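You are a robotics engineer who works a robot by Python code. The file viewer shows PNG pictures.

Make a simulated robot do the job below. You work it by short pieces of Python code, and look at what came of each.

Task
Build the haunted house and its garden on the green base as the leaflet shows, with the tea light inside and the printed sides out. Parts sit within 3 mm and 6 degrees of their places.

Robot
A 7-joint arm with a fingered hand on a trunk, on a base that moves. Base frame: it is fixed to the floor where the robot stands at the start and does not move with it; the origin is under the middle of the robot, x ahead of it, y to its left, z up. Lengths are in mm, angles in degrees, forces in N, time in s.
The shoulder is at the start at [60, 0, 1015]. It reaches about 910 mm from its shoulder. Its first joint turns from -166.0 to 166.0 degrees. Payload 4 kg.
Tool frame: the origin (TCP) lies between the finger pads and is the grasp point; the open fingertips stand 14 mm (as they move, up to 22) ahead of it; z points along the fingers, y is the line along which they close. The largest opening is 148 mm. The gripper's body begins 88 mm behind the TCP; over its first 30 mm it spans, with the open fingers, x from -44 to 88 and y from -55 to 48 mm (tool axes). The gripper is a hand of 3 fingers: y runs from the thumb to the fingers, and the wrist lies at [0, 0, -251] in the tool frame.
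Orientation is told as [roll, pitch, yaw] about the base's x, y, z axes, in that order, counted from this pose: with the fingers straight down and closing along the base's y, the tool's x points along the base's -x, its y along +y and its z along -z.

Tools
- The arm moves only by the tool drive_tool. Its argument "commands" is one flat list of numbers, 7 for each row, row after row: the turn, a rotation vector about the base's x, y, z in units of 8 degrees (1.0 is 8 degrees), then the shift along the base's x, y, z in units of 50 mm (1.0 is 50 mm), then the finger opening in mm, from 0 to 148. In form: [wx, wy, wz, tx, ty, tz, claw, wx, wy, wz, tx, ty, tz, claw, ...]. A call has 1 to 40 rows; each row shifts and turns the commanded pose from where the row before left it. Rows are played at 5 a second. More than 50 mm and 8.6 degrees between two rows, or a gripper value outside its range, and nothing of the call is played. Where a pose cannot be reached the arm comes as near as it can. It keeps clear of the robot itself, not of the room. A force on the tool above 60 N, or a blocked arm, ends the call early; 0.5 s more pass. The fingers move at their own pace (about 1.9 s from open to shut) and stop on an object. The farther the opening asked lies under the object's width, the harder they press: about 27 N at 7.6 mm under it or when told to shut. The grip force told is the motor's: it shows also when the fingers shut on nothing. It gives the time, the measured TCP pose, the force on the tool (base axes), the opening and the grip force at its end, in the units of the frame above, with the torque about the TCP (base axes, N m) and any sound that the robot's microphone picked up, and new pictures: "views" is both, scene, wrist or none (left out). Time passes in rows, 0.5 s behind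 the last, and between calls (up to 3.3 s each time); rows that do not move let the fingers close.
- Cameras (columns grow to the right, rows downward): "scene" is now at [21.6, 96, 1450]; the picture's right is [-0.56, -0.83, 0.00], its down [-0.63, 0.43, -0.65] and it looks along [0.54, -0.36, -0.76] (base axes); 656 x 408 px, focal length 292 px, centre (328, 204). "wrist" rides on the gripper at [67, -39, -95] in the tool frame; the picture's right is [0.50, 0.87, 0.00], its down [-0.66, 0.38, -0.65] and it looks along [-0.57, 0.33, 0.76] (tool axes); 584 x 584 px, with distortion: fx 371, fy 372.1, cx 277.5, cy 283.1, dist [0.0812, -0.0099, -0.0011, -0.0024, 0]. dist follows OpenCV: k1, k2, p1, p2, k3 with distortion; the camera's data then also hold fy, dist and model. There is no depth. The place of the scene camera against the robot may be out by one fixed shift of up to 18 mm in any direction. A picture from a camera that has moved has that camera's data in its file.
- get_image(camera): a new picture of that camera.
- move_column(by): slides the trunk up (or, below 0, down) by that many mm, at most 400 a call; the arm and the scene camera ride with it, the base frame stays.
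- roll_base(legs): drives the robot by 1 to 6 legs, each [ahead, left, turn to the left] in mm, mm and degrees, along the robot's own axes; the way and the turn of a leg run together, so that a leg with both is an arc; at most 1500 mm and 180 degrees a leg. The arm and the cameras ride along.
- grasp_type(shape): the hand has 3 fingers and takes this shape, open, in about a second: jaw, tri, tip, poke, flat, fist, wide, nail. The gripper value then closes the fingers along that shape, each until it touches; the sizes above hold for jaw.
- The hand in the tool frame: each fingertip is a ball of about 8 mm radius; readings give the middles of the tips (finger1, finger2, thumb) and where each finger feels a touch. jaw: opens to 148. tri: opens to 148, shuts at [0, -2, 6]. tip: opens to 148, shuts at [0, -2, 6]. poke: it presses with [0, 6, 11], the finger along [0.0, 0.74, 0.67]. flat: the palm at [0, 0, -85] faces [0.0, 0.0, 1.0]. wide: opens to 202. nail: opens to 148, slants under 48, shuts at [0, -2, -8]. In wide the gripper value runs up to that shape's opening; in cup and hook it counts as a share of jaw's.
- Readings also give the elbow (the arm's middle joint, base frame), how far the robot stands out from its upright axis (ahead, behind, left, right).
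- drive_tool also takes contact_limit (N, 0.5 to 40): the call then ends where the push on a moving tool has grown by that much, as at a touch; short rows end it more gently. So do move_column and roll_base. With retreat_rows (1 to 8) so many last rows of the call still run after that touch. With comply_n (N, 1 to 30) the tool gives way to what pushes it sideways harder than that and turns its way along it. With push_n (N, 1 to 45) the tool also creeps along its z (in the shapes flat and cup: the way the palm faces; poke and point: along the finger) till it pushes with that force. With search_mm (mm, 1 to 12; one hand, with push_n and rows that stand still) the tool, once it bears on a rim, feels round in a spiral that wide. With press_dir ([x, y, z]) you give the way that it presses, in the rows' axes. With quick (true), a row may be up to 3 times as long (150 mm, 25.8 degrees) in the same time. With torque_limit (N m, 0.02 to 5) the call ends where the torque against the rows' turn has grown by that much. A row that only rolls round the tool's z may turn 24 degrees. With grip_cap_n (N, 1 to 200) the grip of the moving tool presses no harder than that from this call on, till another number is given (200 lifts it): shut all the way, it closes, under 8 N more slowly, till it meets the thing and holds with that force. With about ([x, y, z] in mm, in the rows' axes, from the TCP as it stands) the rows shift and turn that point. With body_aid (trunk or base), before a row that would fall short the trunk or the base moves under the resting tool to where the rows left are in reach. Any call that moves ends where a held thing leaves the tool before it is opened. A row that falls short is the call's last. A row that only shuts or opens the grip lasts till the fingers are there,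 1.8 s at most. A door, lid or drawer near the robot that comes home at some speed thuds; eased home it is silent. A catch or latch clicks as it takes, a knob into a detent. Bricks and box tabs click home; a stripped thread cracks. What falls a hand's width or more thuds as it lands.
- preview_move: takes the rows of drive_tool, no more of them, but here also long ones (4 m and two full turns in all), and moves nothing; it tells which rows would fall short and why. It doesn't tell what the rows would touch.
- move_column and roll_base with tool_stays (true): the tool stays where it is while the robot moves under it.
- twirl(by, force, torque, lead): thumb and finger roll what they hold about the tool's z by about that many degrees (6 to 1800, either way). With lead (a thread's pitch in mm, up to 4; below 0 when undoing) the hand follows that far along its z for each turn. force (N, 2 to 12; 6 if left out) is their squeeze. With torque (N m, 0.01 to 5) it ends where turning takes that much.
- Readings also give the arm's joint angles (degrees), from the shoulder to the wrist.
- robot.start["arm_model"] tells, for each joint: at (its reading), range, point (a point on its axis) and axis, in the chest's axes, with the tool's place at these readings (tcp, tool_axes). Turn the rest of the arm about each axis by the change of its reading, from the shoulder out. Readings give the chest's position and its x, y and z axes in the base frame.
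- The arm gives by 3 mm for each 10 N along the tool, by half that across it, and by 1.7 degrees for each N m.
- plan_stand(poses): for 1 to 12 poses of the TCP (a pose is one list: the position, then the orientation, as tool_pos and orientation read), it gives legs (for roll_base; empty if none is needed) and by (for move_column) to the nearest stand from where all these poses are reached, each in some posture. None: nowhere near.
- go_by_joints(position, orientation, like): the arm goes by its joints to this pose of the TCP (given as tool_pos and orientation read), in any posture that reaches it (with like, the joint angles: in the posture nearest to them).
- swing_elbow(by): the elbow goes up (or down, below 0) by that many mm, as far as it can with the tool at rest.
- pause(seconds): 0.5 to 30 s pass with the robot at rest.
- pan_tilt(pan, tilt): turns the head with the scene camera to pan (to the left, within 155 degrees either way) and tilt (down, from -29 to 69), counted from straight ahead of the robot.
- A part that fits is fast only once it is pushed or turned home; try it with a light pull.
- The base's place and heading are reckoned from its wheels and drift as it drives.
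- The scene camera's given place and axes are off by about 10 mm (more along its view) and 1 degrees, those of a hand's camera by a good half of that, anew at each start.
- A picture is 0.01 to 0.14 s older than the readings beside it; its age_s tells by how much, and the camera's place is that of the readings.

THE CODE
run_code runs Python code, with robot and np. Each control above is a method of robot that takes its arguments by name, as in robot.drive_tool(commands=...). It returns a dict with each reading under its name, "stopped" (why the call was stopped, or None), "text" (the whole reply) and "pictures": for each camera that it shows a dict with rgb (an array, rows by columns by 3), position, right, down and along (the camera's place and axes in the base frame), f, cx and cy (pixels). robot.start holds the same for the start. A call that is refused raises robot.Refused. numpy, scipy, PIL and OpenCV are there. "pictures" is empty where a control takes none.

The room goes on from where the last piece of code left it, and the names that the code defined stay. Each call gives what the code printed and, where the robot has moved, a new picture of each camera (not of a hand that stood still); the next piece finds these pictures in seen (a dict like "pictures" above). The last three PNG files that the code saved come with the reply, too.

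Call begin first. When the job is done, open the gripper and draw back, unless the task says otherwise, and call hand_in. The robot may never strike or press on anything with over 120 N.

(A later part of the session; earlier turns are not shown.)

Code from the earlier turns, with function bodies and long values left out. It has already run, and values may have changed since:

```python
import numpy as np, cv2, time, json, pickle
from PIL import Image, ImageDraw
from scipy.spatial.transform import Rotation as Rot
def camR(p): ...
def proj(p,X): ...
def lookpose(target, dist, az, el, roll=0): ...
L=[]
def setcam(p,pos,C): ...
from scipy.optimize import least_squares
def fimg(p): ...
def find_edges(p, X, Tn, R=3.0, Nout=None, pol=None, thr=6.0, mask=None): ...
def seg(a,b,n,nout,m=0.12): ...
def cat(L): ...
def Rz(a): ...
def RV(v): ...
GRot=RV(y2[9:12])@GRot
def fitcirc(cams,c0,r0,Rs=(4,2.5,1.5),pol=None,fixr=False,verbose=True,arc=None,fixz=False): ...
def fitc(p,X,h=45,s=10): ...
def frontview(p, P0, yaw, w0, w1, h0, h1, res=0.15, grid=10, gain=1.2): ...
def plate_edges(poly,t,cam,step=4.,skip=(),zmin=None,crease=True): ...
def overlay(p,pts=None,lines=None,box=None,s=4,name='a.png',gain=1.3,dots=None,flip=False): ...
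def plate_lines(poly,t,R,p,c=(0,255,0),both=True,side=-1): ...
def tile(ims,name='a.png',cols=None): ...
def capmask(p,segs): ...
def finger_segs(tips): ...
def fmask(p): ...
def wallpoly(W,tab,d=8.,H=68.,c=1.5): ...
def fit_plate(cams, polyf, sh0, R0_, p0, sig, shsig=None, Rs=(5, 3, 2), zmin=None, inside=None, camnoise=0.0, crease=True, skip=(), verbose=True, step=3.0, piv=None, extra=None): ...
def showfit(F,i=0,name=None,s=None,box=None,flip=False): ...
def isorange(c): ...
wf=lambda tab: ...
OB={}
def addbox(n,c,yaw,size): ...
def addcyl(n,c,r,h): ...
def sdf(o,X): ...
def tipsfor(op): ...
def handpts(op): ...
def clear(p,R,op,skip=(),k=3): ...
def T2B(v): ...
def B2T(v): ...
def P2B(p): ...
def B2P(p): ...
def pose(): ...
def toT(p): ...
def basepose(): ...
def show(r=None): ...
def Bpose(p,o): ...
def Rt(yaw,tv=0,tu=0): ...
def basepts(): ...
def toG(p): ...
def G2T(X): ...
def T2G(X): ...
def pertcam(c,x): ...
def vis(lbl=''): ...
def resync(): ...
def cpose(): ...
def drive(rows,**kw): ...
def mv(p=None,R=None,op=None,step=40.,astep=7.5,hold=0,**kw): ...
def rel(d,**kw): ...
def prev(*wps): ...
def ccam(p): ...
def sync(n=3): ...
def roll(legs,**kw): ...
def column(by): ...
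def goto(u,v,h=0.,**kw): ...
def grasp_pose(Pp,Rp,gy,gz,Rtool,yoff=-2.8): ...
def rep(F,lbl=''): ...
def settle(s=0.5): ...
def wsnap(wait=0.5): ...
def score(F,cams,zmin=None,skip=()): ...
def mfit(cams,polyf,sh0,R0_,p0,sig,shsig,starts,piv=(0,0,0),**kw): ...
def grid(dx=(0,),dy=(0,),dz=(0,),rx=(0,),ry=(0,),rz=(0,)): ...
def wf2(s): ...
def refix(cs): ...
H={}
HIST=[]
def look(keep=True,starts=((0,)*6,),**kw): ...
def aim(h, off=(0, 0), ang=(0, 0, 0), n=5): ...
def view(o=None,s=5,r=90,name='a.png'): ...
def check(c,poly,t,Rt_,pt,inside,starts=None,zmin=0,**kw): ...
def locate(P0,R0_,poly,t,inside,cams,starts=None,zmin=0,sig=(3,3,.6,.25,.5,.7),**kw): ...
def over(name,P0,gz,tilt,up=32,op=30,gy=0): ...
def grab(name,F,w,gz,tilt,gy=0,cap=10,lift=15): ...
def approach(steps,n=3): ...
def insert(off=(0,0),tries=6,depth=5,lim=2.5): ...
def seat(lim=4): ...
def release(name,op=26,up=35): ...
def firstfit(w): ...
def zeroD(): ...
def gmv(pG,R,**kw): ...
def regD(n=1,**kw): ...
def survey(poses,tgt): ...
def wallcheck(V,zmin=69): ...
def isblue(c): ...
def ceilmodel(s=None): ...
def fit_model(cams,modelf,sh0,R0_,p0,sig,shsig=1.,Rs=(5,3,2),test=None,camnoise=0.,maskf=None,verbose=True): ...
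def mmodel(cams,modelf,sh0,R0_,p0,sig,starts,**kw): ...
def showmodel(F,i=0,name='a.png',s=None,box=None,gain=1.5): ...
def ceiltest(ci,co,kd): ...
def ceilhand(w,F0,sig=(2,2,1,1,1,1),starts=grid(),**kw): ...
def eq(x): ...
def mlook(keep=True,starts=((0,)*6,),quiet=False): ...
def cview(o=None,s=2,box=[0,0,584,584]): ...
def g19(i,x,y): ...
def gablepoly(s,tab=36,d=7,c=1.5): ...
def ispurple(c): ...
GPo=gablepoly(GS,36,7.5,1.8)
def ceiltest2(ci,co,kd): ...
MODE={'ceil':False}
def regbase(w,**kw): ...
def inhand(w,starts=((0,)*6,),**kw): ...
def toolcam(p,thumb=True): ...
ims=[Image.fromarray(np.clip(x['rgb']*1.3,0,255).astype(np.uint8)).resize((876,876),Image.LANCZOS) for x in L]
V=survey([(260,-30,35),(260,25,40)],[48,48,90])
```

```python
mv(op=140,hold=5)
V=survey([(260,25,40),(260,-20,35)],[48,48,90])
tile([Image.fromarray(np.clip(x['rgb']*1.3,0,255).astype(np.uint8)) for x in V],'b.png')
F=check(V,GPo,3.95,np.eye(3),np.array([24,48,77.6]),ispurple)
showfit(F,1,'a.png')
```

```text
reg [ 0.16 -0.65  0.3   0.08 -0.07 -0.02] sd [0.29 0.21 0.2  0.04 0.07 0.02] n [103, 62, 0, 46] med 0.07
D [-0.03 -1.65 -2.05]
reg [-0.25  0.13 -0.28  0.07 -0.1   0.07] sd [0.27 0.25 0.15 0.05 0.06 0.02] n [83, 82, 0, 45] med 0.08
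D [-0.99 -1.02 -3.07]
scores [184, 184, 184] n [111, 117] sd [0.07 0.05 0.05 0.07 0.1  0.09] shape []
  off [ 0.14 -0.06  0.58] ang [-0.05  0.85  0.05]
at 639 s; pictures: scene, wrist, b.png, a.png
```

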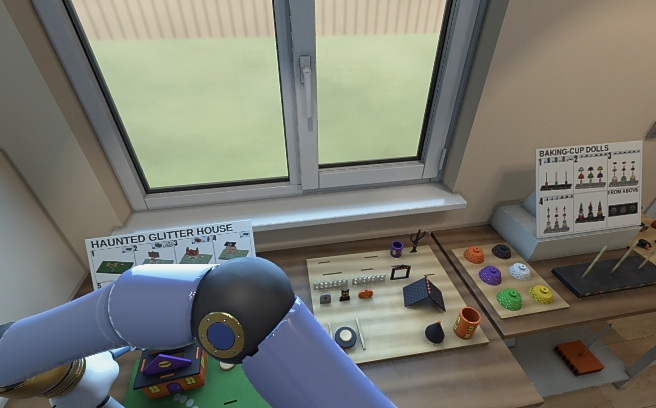

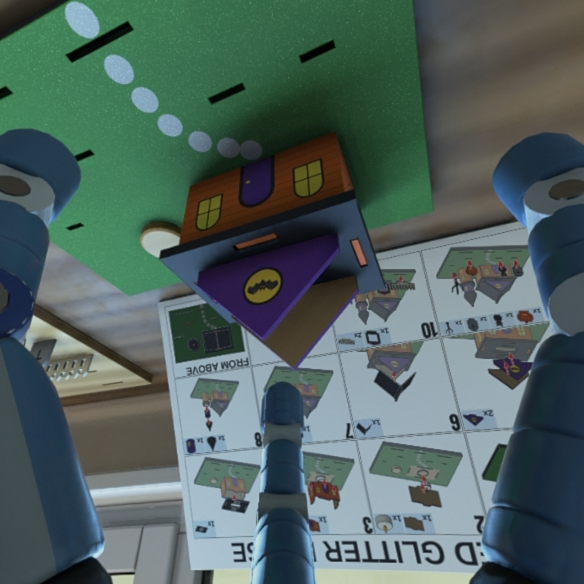

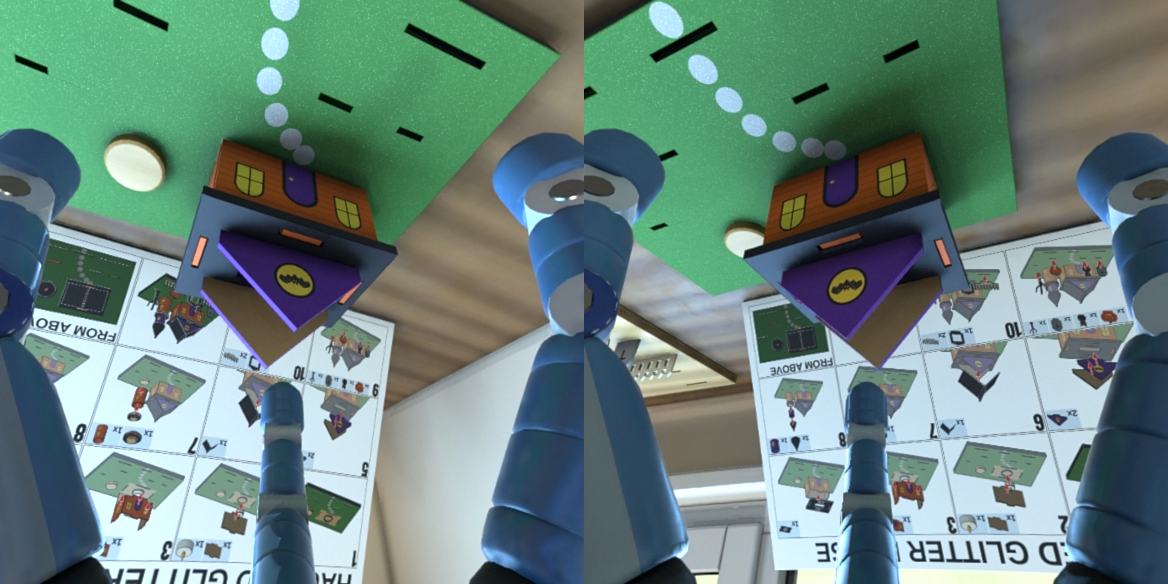

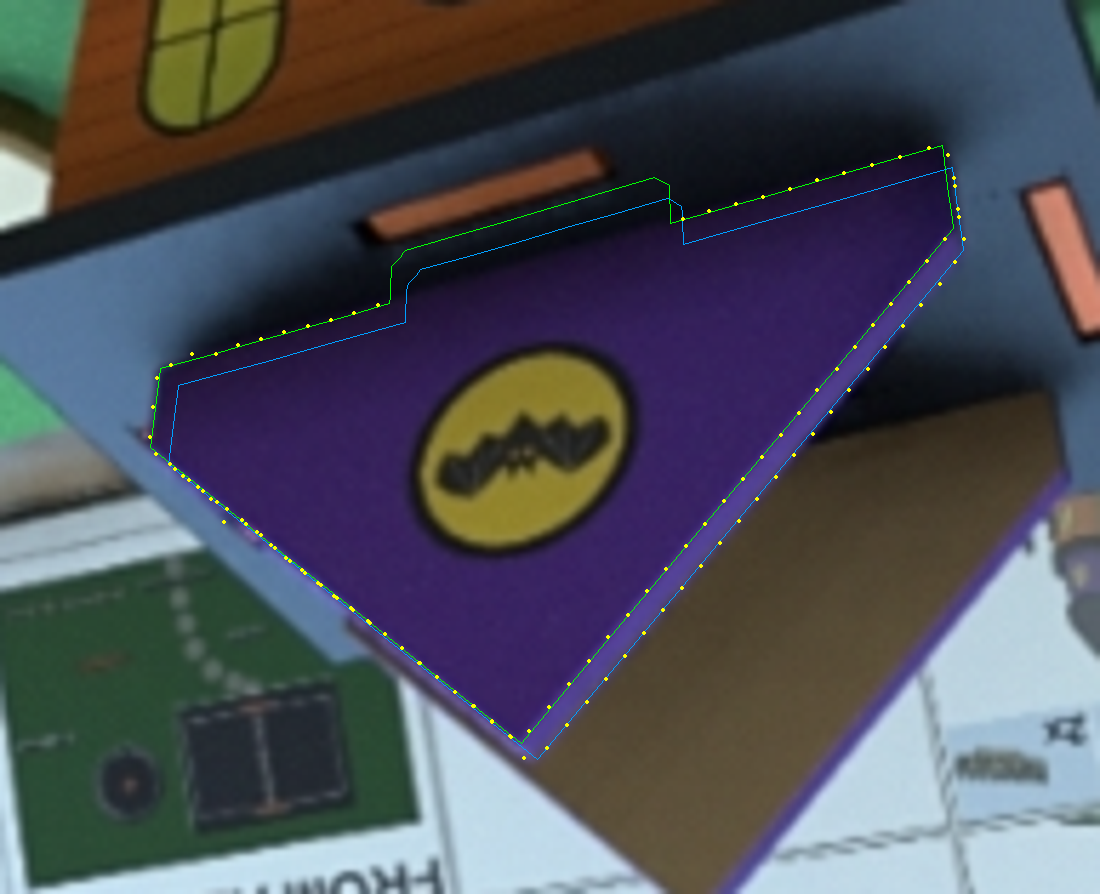

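```python
p,R=cpose(); print(p)
mv([470,200,1020],Rt(-90,0))
RP=[]
tg=np.array([612.5,-368.6,815])
first=True
for dist,az,el in [(230,-18,35),(220,-60,50),(220,25,50)]:
    p,R=lookpose(tg,dist,az,el)
    print(np.round(p),clear(p,R,140), prev((p,R)))
```

```text
[422.92 355.91 944.86]
[ 536. -341.  873.] [(16.8, 'tubeO'), (25.2, 'roof3'), (30.4, 'cone')] every row is in reach
[ 586. -318.  885.] [(16.0, 'roof3'), (38.6, 'cone'), (47.0, 'roof2')] every row is in reach
[ 560. -390.  885.] [(16.3, 'roof3'), (33.0, 'tubeO'), (39.4, 'cone')] every row is in reach
at 640 s; pictures: scene, wrist
```

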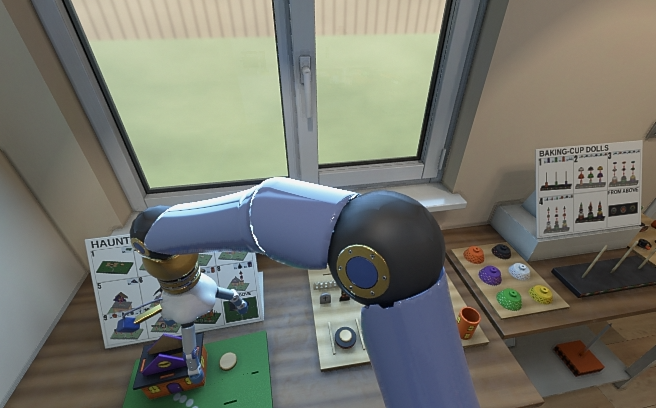

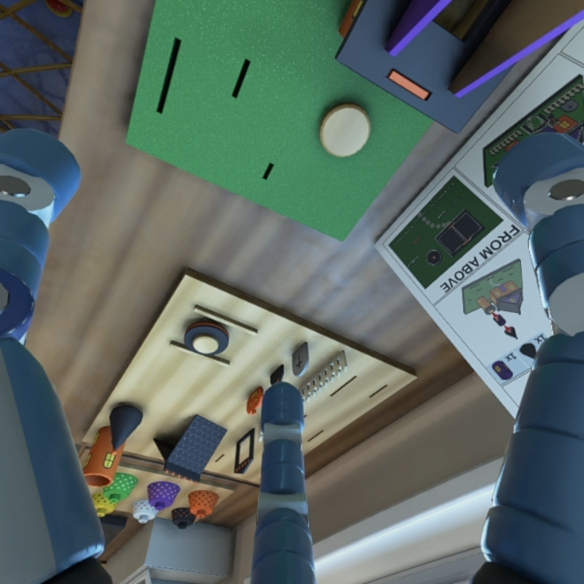

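```python
def pathclear(p1,R1,op,p0=None,R0_=None,skip=(),n=12):
    if p0 is None: p0,R0_=cpose()
    p1=np.array(p1,float); dR=Rot.from_matrix(R1@R0_.T).as_rotvec(); best=(1e9,'')
    for s in np.linspace(0,1,n+1):
        c_=clear(p0+(p1-p0)*s,Rot.from_rotvec(dR*s).as_matrix()@R0_,op,skip=skip)[0]
        if c_[0]<best[0]: best=(c_[0],c_[1],round(s,2))
    return best
def smv(p,R,op,mn=8,skip=(),**kw):
    b=pathclear(p,R,op,skip=skip)
    if b[0]<mn: raise RuntimeError(f'path too close {b}')
    return mv(p,R,op=op,**kw)
smv([520,-300,990],Rt(-90,0),140)
RP=[]
for dist,az,el in [(240,-60,50),(250,-18,38),(240,25,50)]:
    p,R=lookpose(tg,dist,az,el)
    smv(p,R,140); RP.append(wsnap())
tile([Image.fromarray(np.clip(x['rgb']*1.5,0,255).astype(np.uint8)[100:484,90:474]).resize((768,768),Image.LANCZOS).rotate(180) for x in RP],'a.png')
```

```text
at 649 s; pictures: scene, wrist
```

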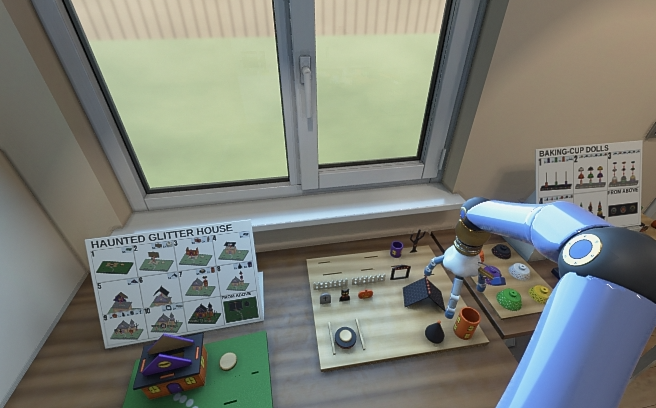

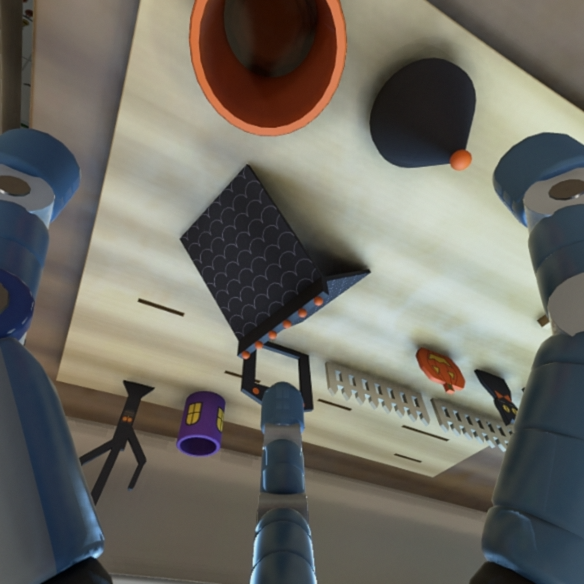

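```python
def big(x,box,s=3,g=1.0,gam=0.6):
    a=(np.clip(x['rgb']/255.*g,0,1)**gam*255).astype(np.uint8)[box[1]:box[3],box[0]:box[2]]
    return Image.fromarray(a).resize((a.shape[1]*s,a.shape[0]*s),Image.LANCZOS).rotate(180)
for i,x in enumerate(RP):
    big(x,(150,140,420,400),4).save(f'r{i}.png')
```

```text
at 649 s; pictures: r0.png, r1.png, r2.png
```

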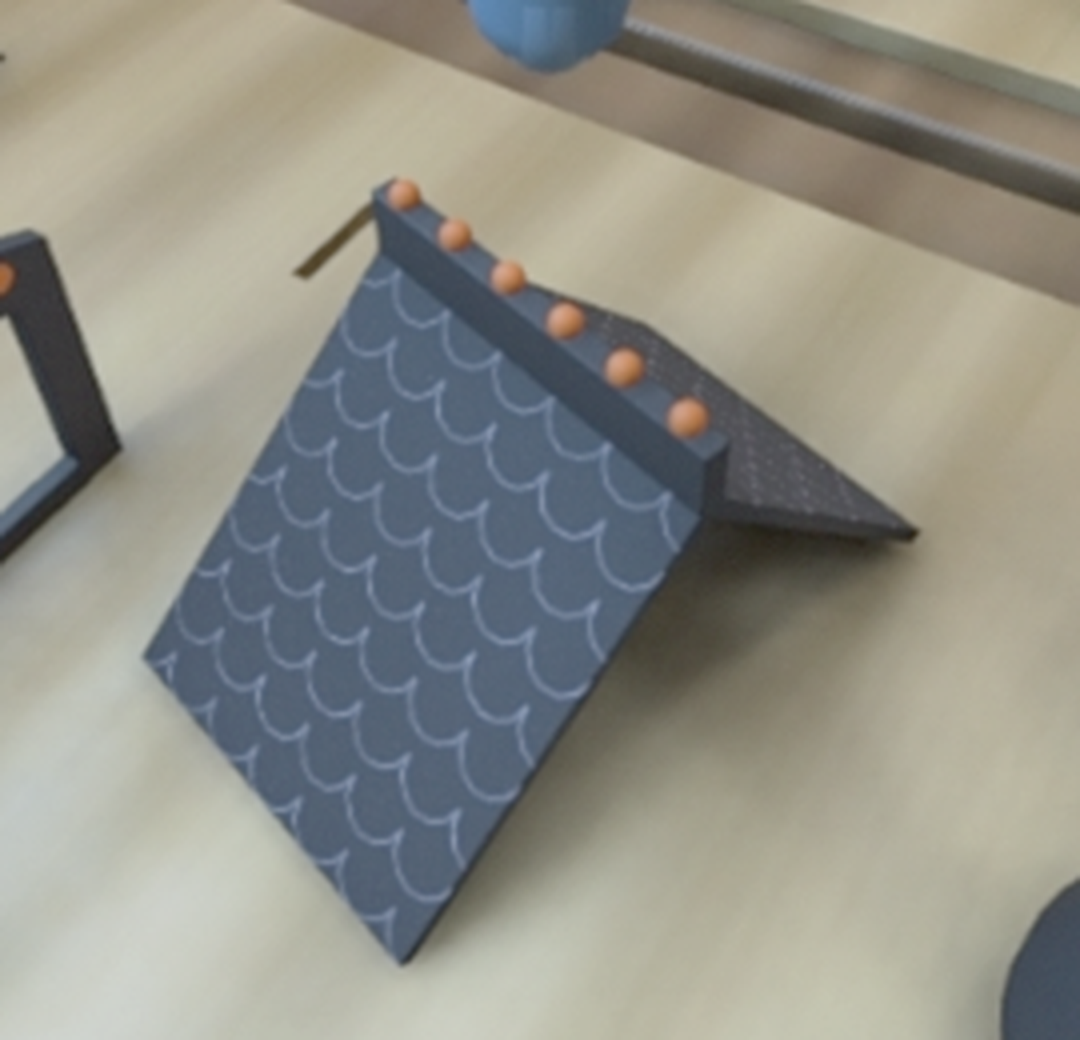

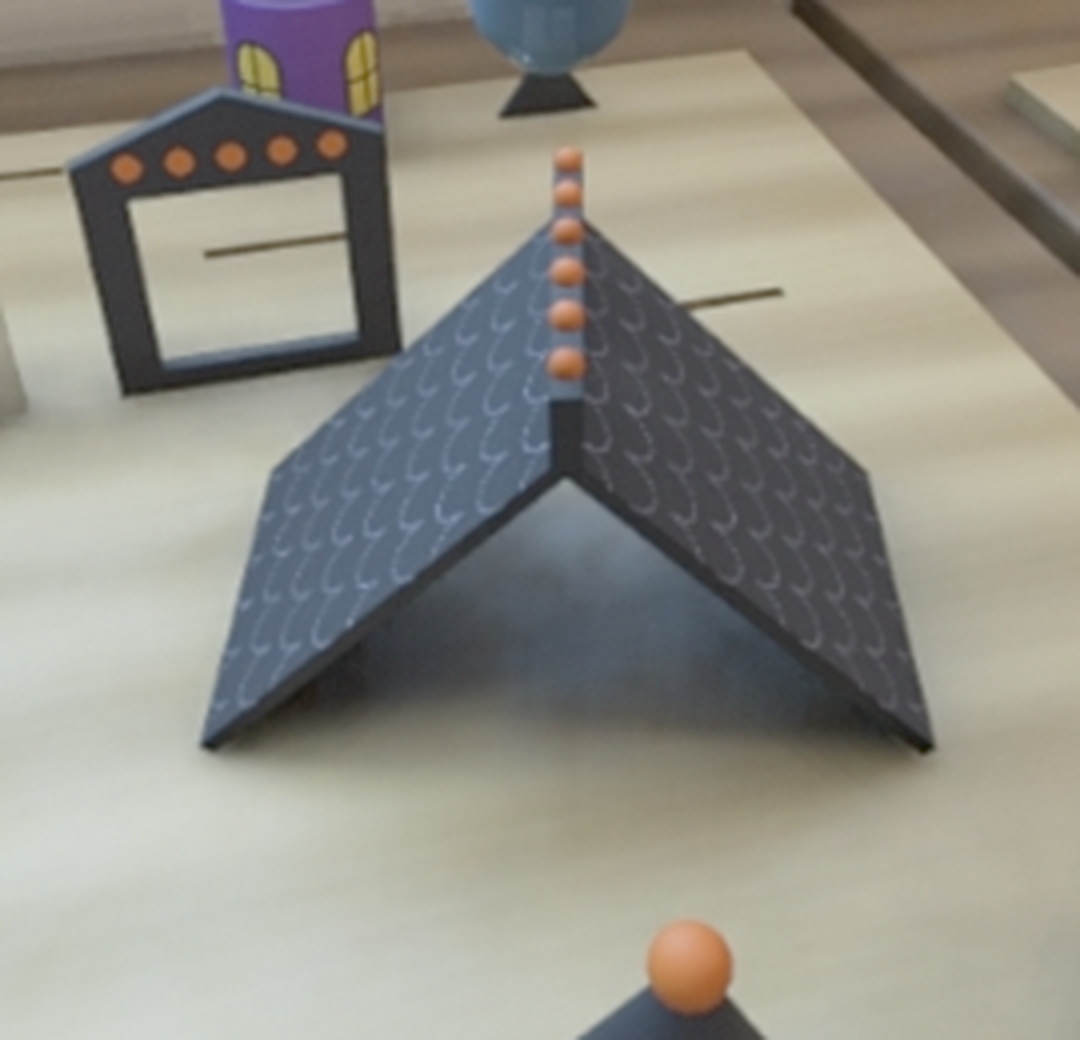

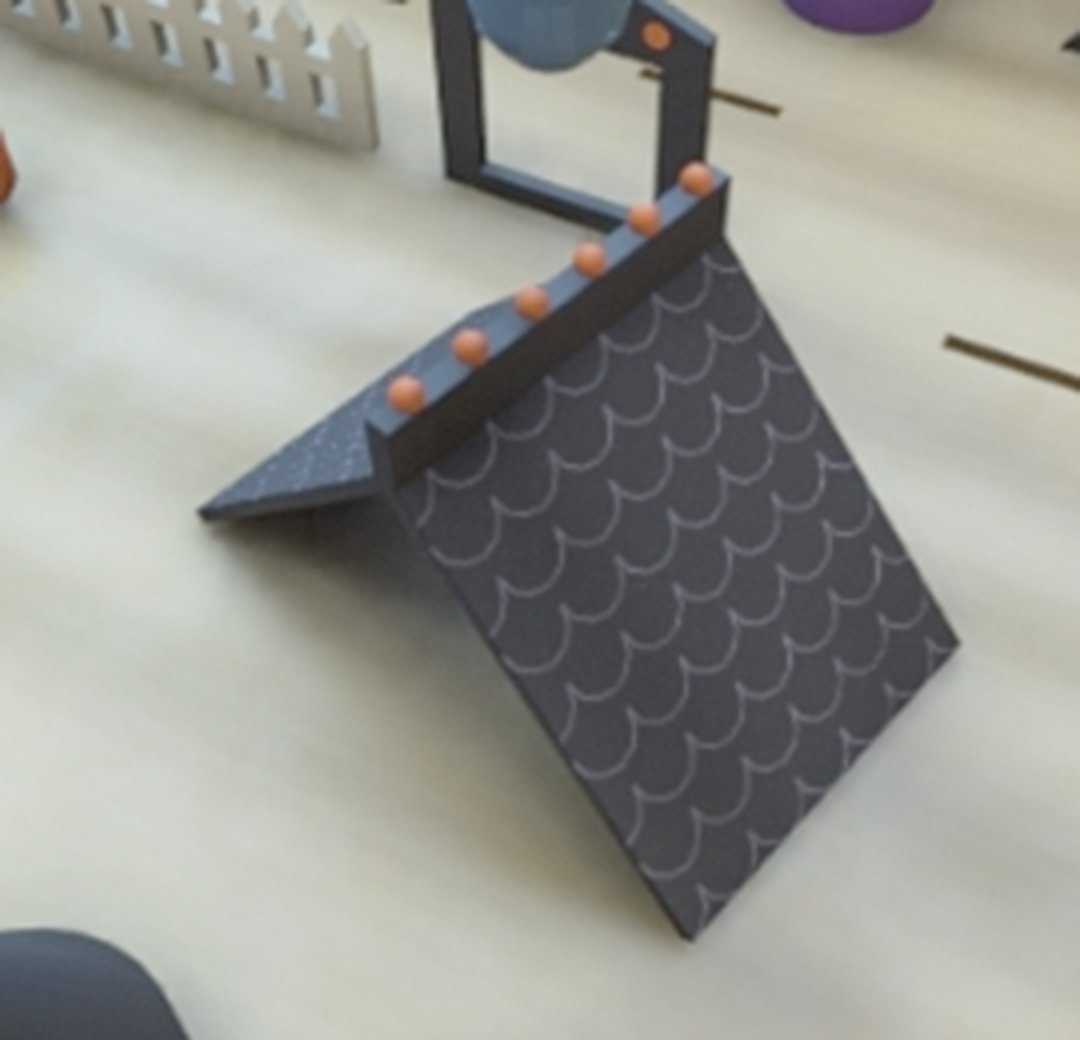

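```python
h18='''
from matplotlib.path import Path as _P
'''
h18='''
def inpoly(q,poly):
    poly=np.array(poly,float); x,y=q[...,0],q[...,1]; ins=np.zeros(x.shape,bool)
    for (x0,y0),(x1,y1) in zip(poly,np.roll(poly,-1,0)):
        if y0!=y1: ins^=((y0>y)!=(y1>y))&(x<(x1-x0)*(y-y0)/(y1-y0)+x0)
    return ins
def fit_gen(cams,modelf,sh0,R0_,p0,sig,shsig=1.,Rs=(5,3,2),test=None,camnoise=0.,verbose=True,thr=2.5,pts=None,nomask=False):
    # modelf(shape,cam_local,vis) -> X,T,N,kd,(visible if vis)
    sh0=np.array(sh0,float); ns=len(sh0); nc=len(cams); x=np.r_[np.zeros(6),sh0,np.zeros(3*nc if camnoise else 0)]; sig=np.array(sig,float)
    ps=lambda x:(R0_@RV(x[3:6]),p0+R0_@x[:3])
    cm=lambda x,i: setcam(cams[i],cams[i]['position']+x[6+ns+3*i:9+ns+3*i],camR(cams[i])) if camnoise else cams[i]
    for Rr in Rs:
        R,p=ps(x); E=[]; XS=[]
        for i,c in enumerate(cams):
            fimg(c); m=fmask(c) if (c['cam']=='wrist' and not nomask) else None
            cl=R.T@(cm(x,i)['position']-p); X,Tn,N,kd,vis=modelf(x[6:6+ns],cl,True)
            uv,n,ok,ci,co=find_edges(cm(x,i),X@R.T+p,Tn@R.T,Rr,N@R.T,None,thr,m); ok&=vis
            if test: ok&=test(ci,co,kd)
            E.append((uv[ok],n[ok],ok,cl,X,vis,kd[ok]))
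        def res(x):
            R,p=ps(x)
            r=np.concatenate([((proj(cm(x,i),(modelf(x[6:6+ns],e[3],False)[0] if ns else e[4])[e[2]]@R.T+p)-e[0])*e[1]).sum(1)/0.35 for i,e in enumerate(E)])
            return np.concatenate([np.sign(r)*np.sqrt(np.log1p(r*r)),x[:6]/sig,(x[6:6+ns]-sh0)/shsig,x[6+ns:]/(camnoise or 1)])
        s=least_squares(res,x,max_nfev=40); x=s.x
    R,p=ps(x); ne=sum(len(e[0]) for e in E); sd=np.sqrt(np.diag(np.linalg.inv(s.jac.T@s.jac+1e-9*np.eye(len(x))))); sc=np.exp(-0.5*np.expm1(s.fun[:ne]**2)*.49).sum()
    if verbose: print('p',p,'rot',Rot.from_matrix(R).as_euler('xyz',degrees=True),'sd',sd[:6],'shape',x[6:6+ns],'n',[len(e[0]) for e in E],'score %d'%sc)
    return dict(R=R,p=p,sh=x[6:6+ns],E=E,cams=[cm(x,i) for i in range(nc)],score=sc,sd=sd,Xs=[modelf(x[6:6+ns],e[3],False)[0][e[5]]@R.T+p for e in E],cn=x[6+ns:])
def mgen(cams,modelf,sh0,R0_,p0,sig,starts,quiet=False,**kw):
    out=[]
    for st in starts:
        st=np.array(st,float)
        try: out.append(fit_gen(cams,modelf,sh0,R0_@RV(st[3:]),np.array(p0,float)+R0_@st[:3],sig,verbose=False,**kw))
        except Exception as e: err=e
    if not out: raise err
    out.sort(key=lambda F:-F['score']); F=out[0]
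    if not quiet: print('p',F['p'],'rot',Rot.from_matrix(F['R']).as_euler('xyz',degrees=True),'sd',F['sd'][:6],'shape',F['sh'],'n',[len(e[0]) for e in F['E']],'scores',[int(f['score']) for f in out[:5]])
    return F
def showgen(F,i=0,name='a.png',s=None,box=None,gain=1.8,m=15):
    uv=proj(F['cams'][i],F['Xs'][i])
    if box is None: box=[int(max(0,uv[:,0].min()-m)),int(max(0,uv[:,1].min()-m)),int(min(584,uv[:,0].max()+m)),int(min(584,uv[:,1].max()+m))]
    return overlay(F['cams'][i],lines=[],dots=[(uv,(255,0,0)),(F['E'][i][0],(255,255,0))],box=box,s=s,name=name,gain=gain)
def roofpoly(s):
    Lr,w,hh,t,f,hf=s[:6]; al=np.arctan2(hh,w); dy,dz=t*np.sin(al),t*np.cos(al); zb=t/np.cos(al)-f/2*np.tan(al)
    return np.array([[0,0],[w,-hh],[w+dy,-hh+dz],[f/2,zb],[f/2,hf],[-f/2,hf],[-f/2,zb],[-w-dy,-hh+dz],[-w,-hh]])
def roofmodel(s,cl,vis):
    s=RS if len(s)==0 else s; P=roofpoly(s); Lr=s[0]; Ls=[]; kd=[]; ns=[14,1,14,3,1,3,14,1,14]; n=len(P)
    nor=[np.array([0,(P[(i+1)%n]-P[i])[1],-(P[(i+1)%n]-P[i])[0]])/np.linalg.norm(P[(i+1)%n]-P[i]) for i in range(n)]; f1=[];f2=[]
    for sx in(-1,1):
        for i in range(n):
            Ls.append(seg(np.r_[sx*Lr/2,P[i]],np.r_[sx*Lr/2,P[(i+1)%n]],ns[i],nor[i]+[sx,0,0])); f1+=[nor[i]]*ns[i]; f2+=[np.array([sx,0,0.])]*ns[i]
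    for i in range(1,n):
        Ls.append(seg(np.r_[-Lr/2,P[i]],np.r_[Lr/2,P[i]],14,nor[i]+nor[i-1],0.06)); f1+=[nor[i]]*14; f2+=[nor[i-1]]*14
    X,T_,N=cat(Ls); d=cl-X; a=(np.array(f1)*d).sum(1)>0; b=(np.array(f2)*d).sum(1)>0; kd=np.where(a&b,1,0)
    # balls
    Bs=[]
    for k in range(6):
        c=np.array([(k-2.5)*s[6],0,s[7]]); e=(cl-c)/np.linalg.norm(cl-c); e1=np.cross(e,[1,0,0.01]); e1/=np.linalg.norm(e1); e2=np.cross(e,e1); t=np.linspace(0,2*np.pi,8,endpoint=False)[:,None]
        Nn=np.cos(t)*e1+np.sin(t)*e2; Bs.append((c+s[8]*Nn,np.cross(e,Nn),Nn))
    Xb,Tb,Nb=cat(Bs); v=None
    if vis:
        Xa=np.r_[X,Xb]; d=cl-Xa; d/=np.linalg.norm(d,axis=1)[:,None]; Q=Xa[:,None]+d[:,None]*np.arange(1.,120,1.)[None,:,None]
        v=~((np.abs(Q[...,0])<Lr/2)&inpoly(Q[...,1:],P)).any(1)&np.r_[a|b,Xb[:,2]>s[5]]
    return np.r_[X,Xb],np.r_[T_,Tb],np.r_[N,Nb],np.r_[kd,np.full(len(Xb),2)],v
def isorg(c): return (c[...,0]>c[...,2]*1.6)&(c[...,0]>c[...,1]*1.3)&(c[...,0]>50)
def rooftest(ci,co,kd): return np.where(kd==2,isorg(ci)&~isorg(co),np.where(kd==0,(ci.sum(1)<co.sum(1)*0.8)&(ci[:,0]<ci[:,2]*1.15)&~isorg(co),(ci[:,0]<ci[:,2]*1.15)&(co[:,0]<co[:,2]*1.15)))
'''
exec(h18)
RS=np.array([72,58,58,3,5,13,12,14,2.5])
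FRf=mgen(RP,roofmodel,RS,Rz(-18),[612.5,-368.6,776.6+58],[3,3,3,.3,.3,2],grid(dz=(-2,0)),shsig=2.,test=rooftest,camnoise=0.5,Rs=(6,4,2,2))
tile([showgen(FRf,i,None,s=3) for i in range(3)],'a.png'); print(FRf['cn'])
```

```text
p [ 611.85 -368.24  834.06] rot [  0.01   0.07 -18.14] sd [0.51 0.29 0.54 0.03 0.05 0.03] shape [71.51 57.69 57.68  2.96  4.83 13.8  11.95 15.14  2.36] n [151, 139, 145] scores [398, 398]
[ 0.57 -0.08  0.23 -0.31 -0.2   0.18 -0.23  0.28 -0.4 ]
at 649 s; pictures: a.png
```

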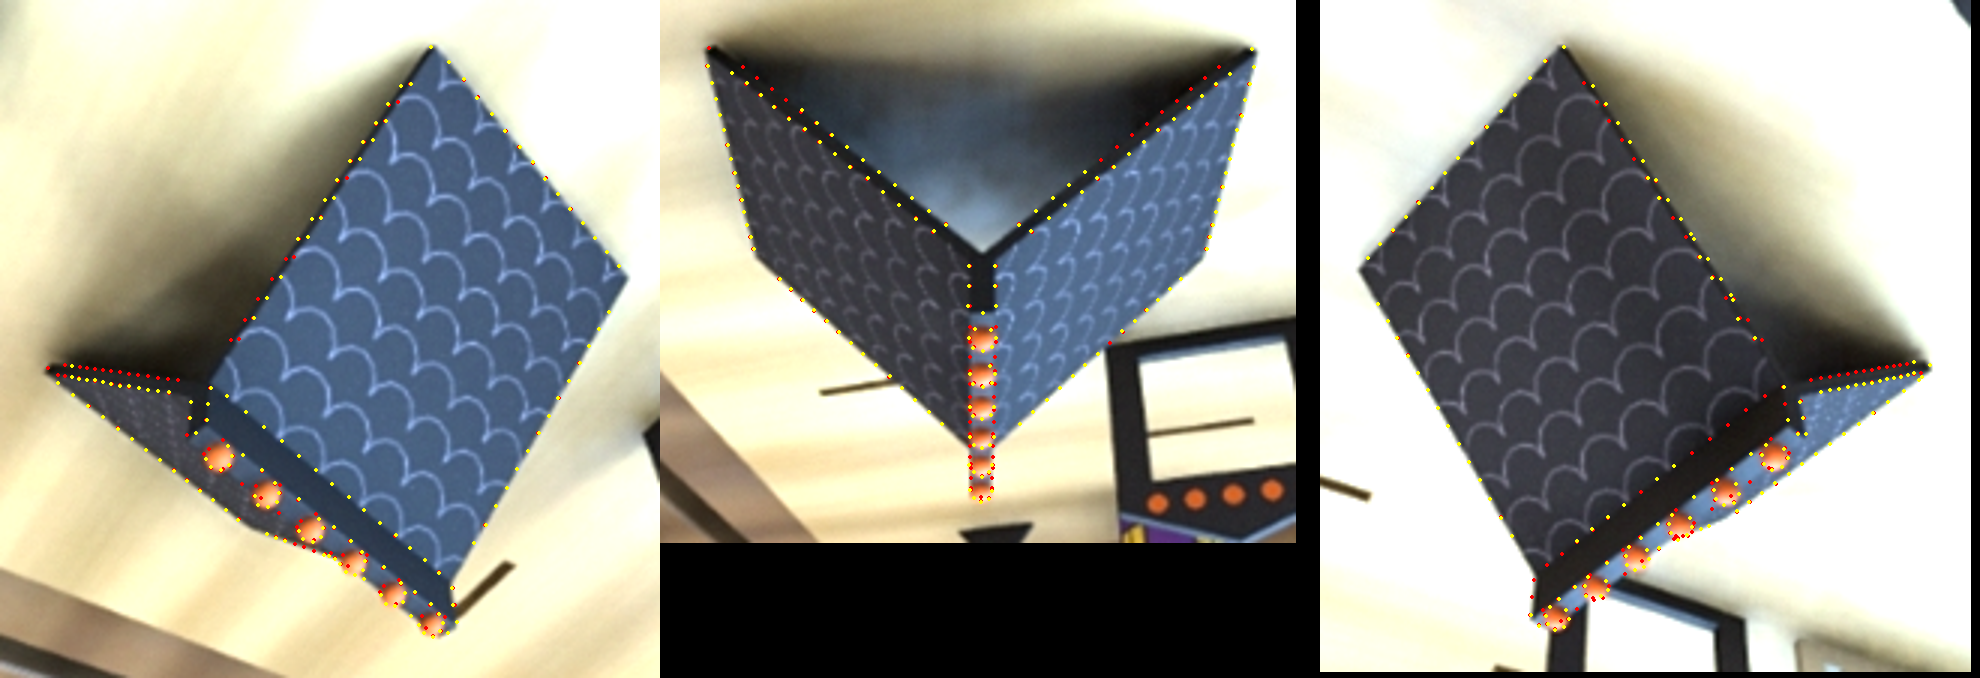

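```python
RS=np.array([71.8,57.9,57.9,3,4.9,13.85,12,15.2,2.37])
Pr=FRf['p'].copy(); yr=-18.14; Rg=Rt(yr,0); gz=8.7
pg=Pr+[0,0,gz]-Rg@[0,-2.7,6.]
print(pg,clear(pg,Rg,24,['roof','roof2','roof3']))
smv([pg[0]-20,pg[1],930],Rg,140); mv(op=24,hold=6)
smv(pg+[0,0,30],Rg,24,mn=5,step=15,hold=1)
w=wsnap()
F=mgen([w],roofmodel,[],Rz(yr),Pr,[2,2,.6,.2,.2,.7],grid(dx=(-1.5,1.5)),test=rooftest)
showgen(F,0,'a.png',s=3); print(w['tp'],w['cp'])
```

```text
[ 612.69 -365.68  848.76] [(49.2, 'gate'), (57.3, 'tray'), (62.5, 'cone')]
p [ 612.49 -367.63  832.89] rot [ -0.04   0.01 -18.15] sd [0.04 0.04 0.09 0.04 0.05 0.04] shape [] n [141] scores [120, 120]
[ 612.42 -367.16  874.69] [ 612.69 -365.68  878.76]
at 656 s; pictures: scene, wrist, a.png
```

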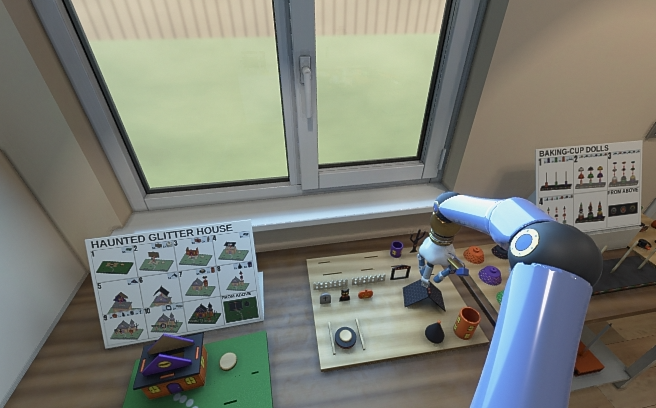

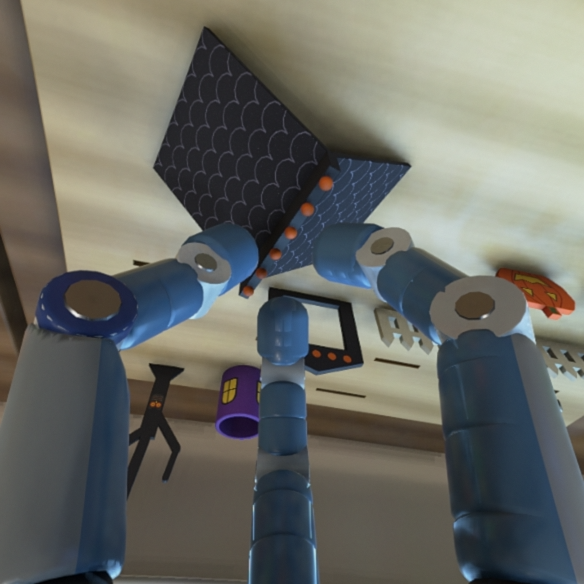

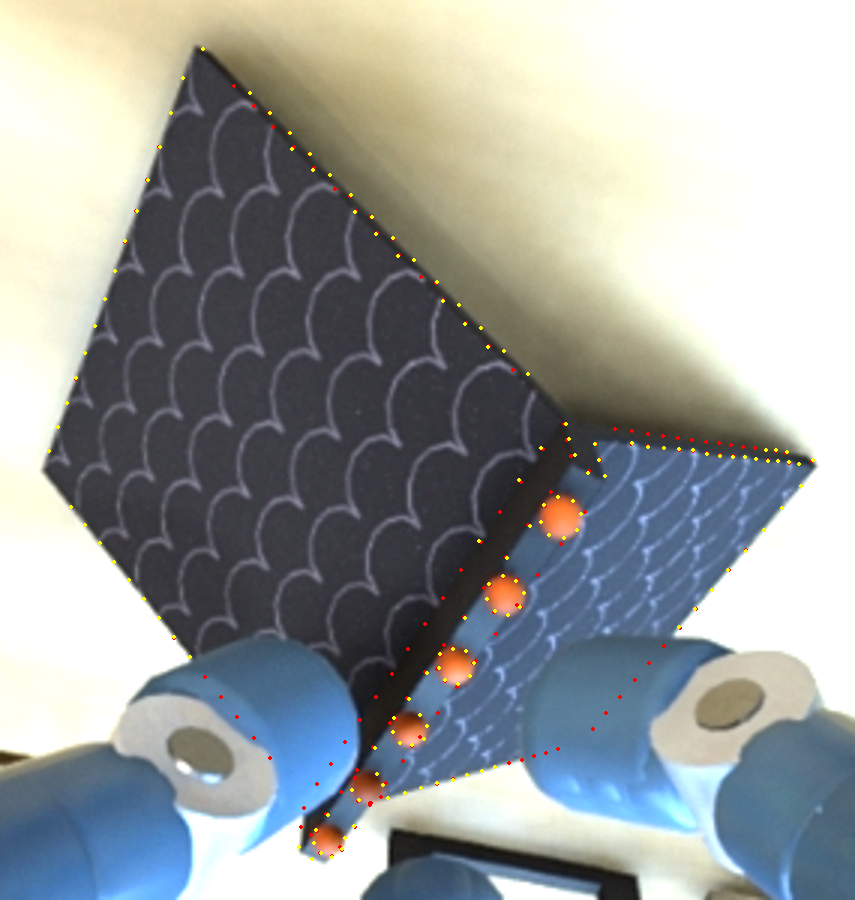

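```python
def totool(F,w): return w['tR'].T@F['R'], w['tR'].T@(F['p']-w['tp'])
pg=F['p']+[0,0,gz]-w['tR']@[0,-2.7,6.]+(w['cp']-w['tp'])
mv([pg[0],pg[1],cpose()[0][2]],step=5)
r=mv(pg,step=5,contact_limit=3,hold=1); show()
w=wsnap()
F=mgen([w],roofmodel,[],F['R'],F['p'],[2,2,1.5,.2,.2,.7],grid(dx=(-1.5,1.5)),test=rooftest)
print(totool(F,w)[1]); showgen(F,0,'a.png',s=3)
```

```text
t 657.6 pos [ 612.55 -364.82  847.5 ] ori [ -0.1    0.4  -17.99] F [0.15 0.93 0.3 ] Tq [-0.    0.01 -0.02] open 25.2 grip 0.0 stop None q [46.9, 54.2, 33.7, 78.2, -32.4, 57.6, -78.6]
p [ 612.55 -368.76  833.27] rot [ -0.09  -0.   -18.22] sd [0.04 0.03 0.08 0.03 0.04 0.04] shape [] n [124] scores [103, 102]
[-1.01 -3.36 14.51]
at 658 s; pictures: scene, wrist, a.png
```

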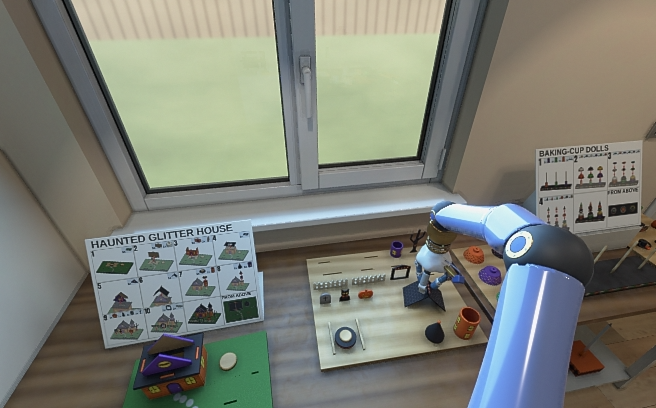

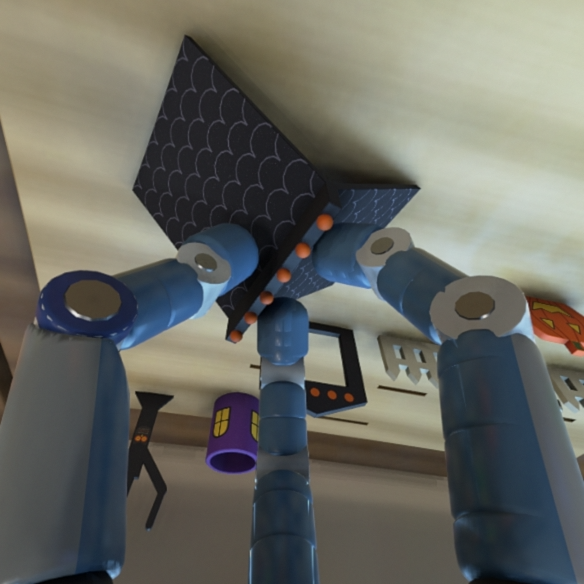

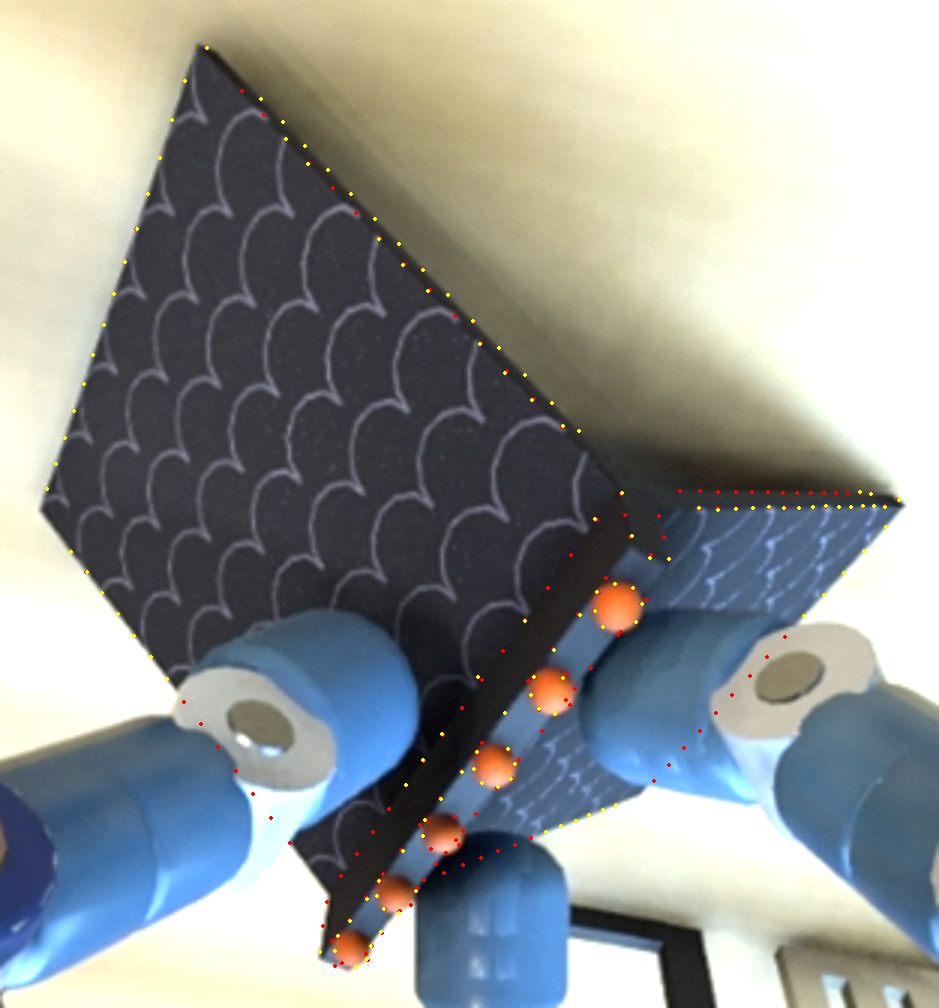

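```python
Rh0,ph0=totool(F,w)
r=rel([0,0,0],op=0,hold=3,grip_cap_n=14); show()
r=rel([0,0,15],step=2,contact_limit=6,hold=1); show()
w=wsnap(); H.clear(); tc=toolcam(w)
F=mgen([tc],roofmodel,[],Rh0,ph0,[2,2,2,3,2,2],grid(rx=(-3,0,3)),test=rooftest)
print(Rot.from_matrix(Rh0.T@F['R']).as_rotvec(degrees=True)); showgen(F,0,'a.png',s=3)
```

```text
t 659.8 pos [ 612.46 -364.86  847.9 ] ori [ -0.1    0.4  -18.09] F [-0.16  0.09  0.05] Tq [0.03 0.01 0.01] open 5.7 grip 14.0 stop None q [46.9, 54.2, 33.8, 78.2, -32.4, 57.7, -78.6] ('touch', [None, None, [0.1, -7.0, 5.9]])
pose off by 4.9 mm 0.4 deg
t 662.0 pos [ 612.96 -364.76  862.  ] ori [ -0.1    0.4  -18.09] F [ 0.35 -0.07 -0.4 ] Tq [ 0.02 -0.02  0.  ] open 5.7 grip 14.0 stop None q [47.1, 52.8, 34.2, 78.1, -31.7, 59.0, -79.0] ('touch', [None, None, [-0.3, -6.8, 5.4]])
p [-1.55 -4.08 14.09] rot [178.65   0.82 178.72] sd [0.04 0.04 0.08 0.04 0.05 0.04] shape [] n [121] scores [100, 99, 44]
[-1.36 -0.47  1.38]
at 662 s; pictures: scene, wrist, a.png
```

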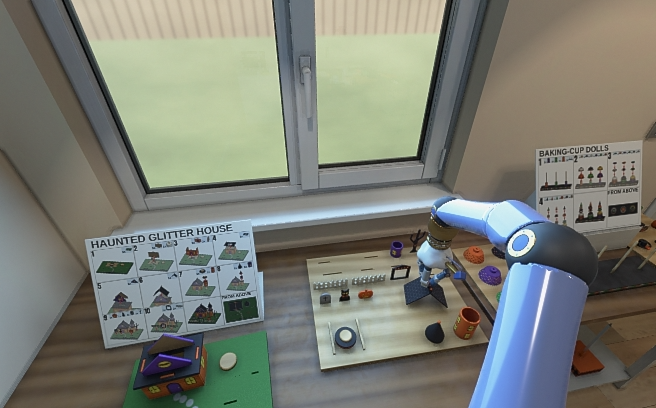

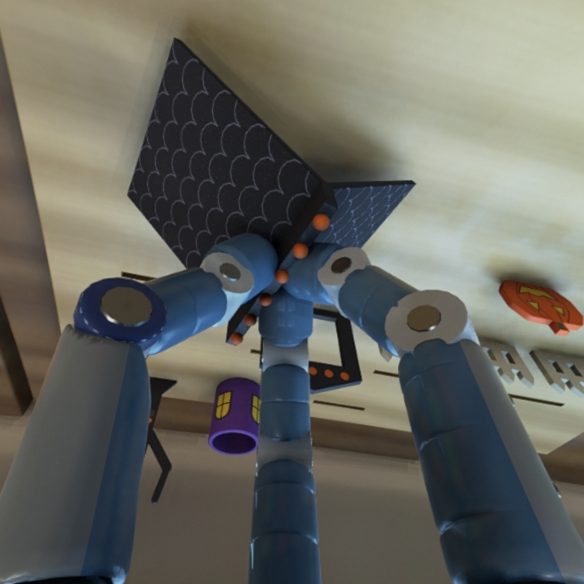

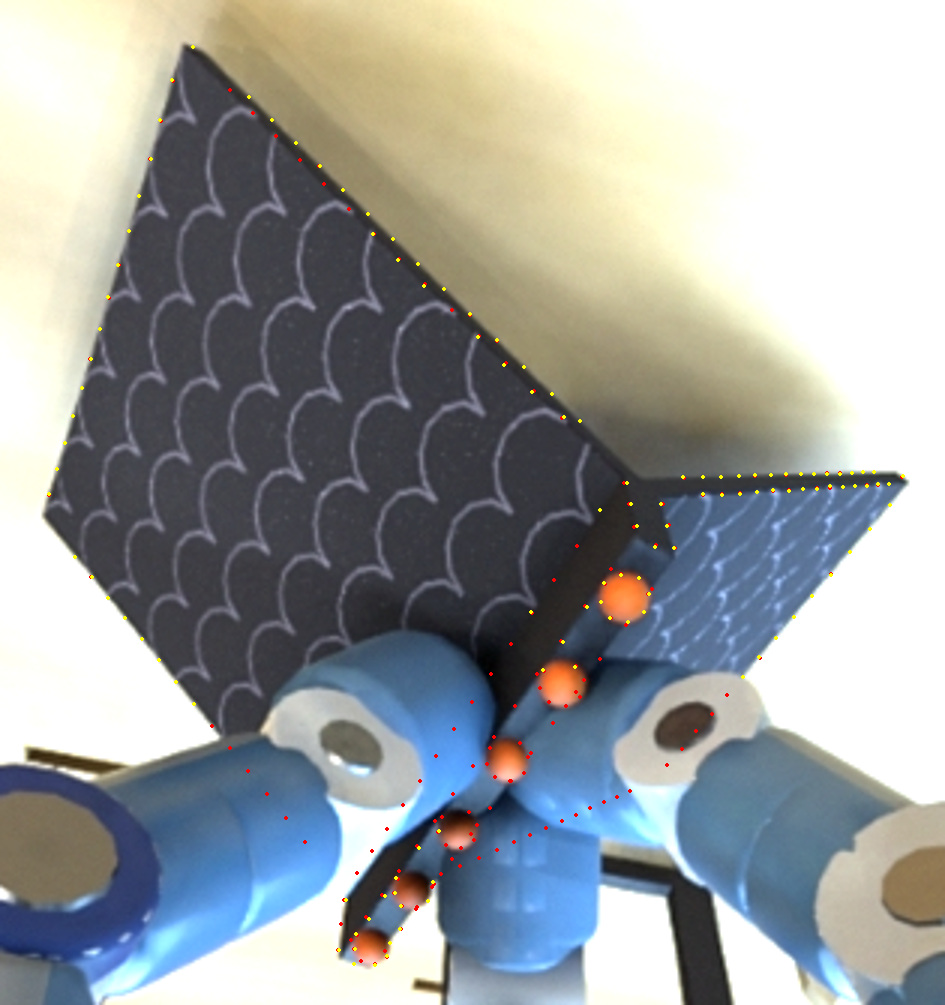

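```python
h19='''
def glook(keep=True,starts=((0,)*6,),sig=None,**kw):
    w=wsnap(); c=regbase(w,verbose=False,**kw); tc=toolcam(w)
    F=mgen([tc],H['model'],[],H['R'],H['p'],sig or H.get('sig',[1.,1.,.7,1.,1.,1]),starts,quiet=True,test=H['test'],Rs=H.get('Rs',(4,2.5,2)))
    if keep and not H.get('freeze'): H['R'],H['p']=F['R'],F['p']
    Rp=c['tR']@F['R']; pp=c['tp']+c['tR']@F['p']; Rt_,pt=H['Rt'],H['pt']
    tab=Rt_.T@(pp+Rp@[0,0,-H['d']]-pt); ang=Rot.from_matrix(Rt_.T@Rp).as_rotvec(degrees=True)
    o=dict(w=w,c=c,F=F,tab=tab,ang=ang,D=c['tp']-T2G(w['cp']),dR=c['tR']@(GRot.T@w['cR']).T,Rp=Rp,pp=pp)
    if keep: HIST.append(o)
    print('pos',tab,'ang',ang,'D',o['D'],'hand',F['p'],Rot.from_matrix(F['R']).as_euler('xyz',degrees=True),'sc %d'%F['score'],'nb',len(c['E']),'sd',c['sd'][:3],'F',w['F']); H['last']=o; return o
'''
exec(h19)
H.update(R=F['R'],p=F['p'],model=roofmodel,test=rooftest,d=0.,Rt=np.eye(3),pt=np.array([48,48,139.3])); HIST.clear()
for n_ in('roof','roof2','roof3'): OB.pop(n_)
p=cpose()[0]; mv([p[0],p[1],900],step=10); mv([p[0]-30,p[1]+20,1015],step=25)
pt_=G2T([48,48,139.3]); print(pt_)
mv([520,0,1015],Rt(-8,0),step=30); mv([pt_[0],pt_[1]+2.7,1015],Rt(3.2,0),step=30,hold=1)
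o=glook(coarse=4); showgen(o['F'],0,'a.png',s=3)
```

```text
[521.05 317.64 918.71]
pose off by 5.7 mm 0.4 deg
pos [ 3.17 -0.45 78.32] ang [-0.98 -1.03  0.91] D [ 1.01  0.95 -3.89] hand [-1.93 -4.05 14.09] [179.31   1.14 179.11] sc 85 nb 62 sd [0.77 0.64 0.42] F [ 0.06 -0.17 -0.5 ]
at 671 s; pictures: scene, wrist, a.png
```

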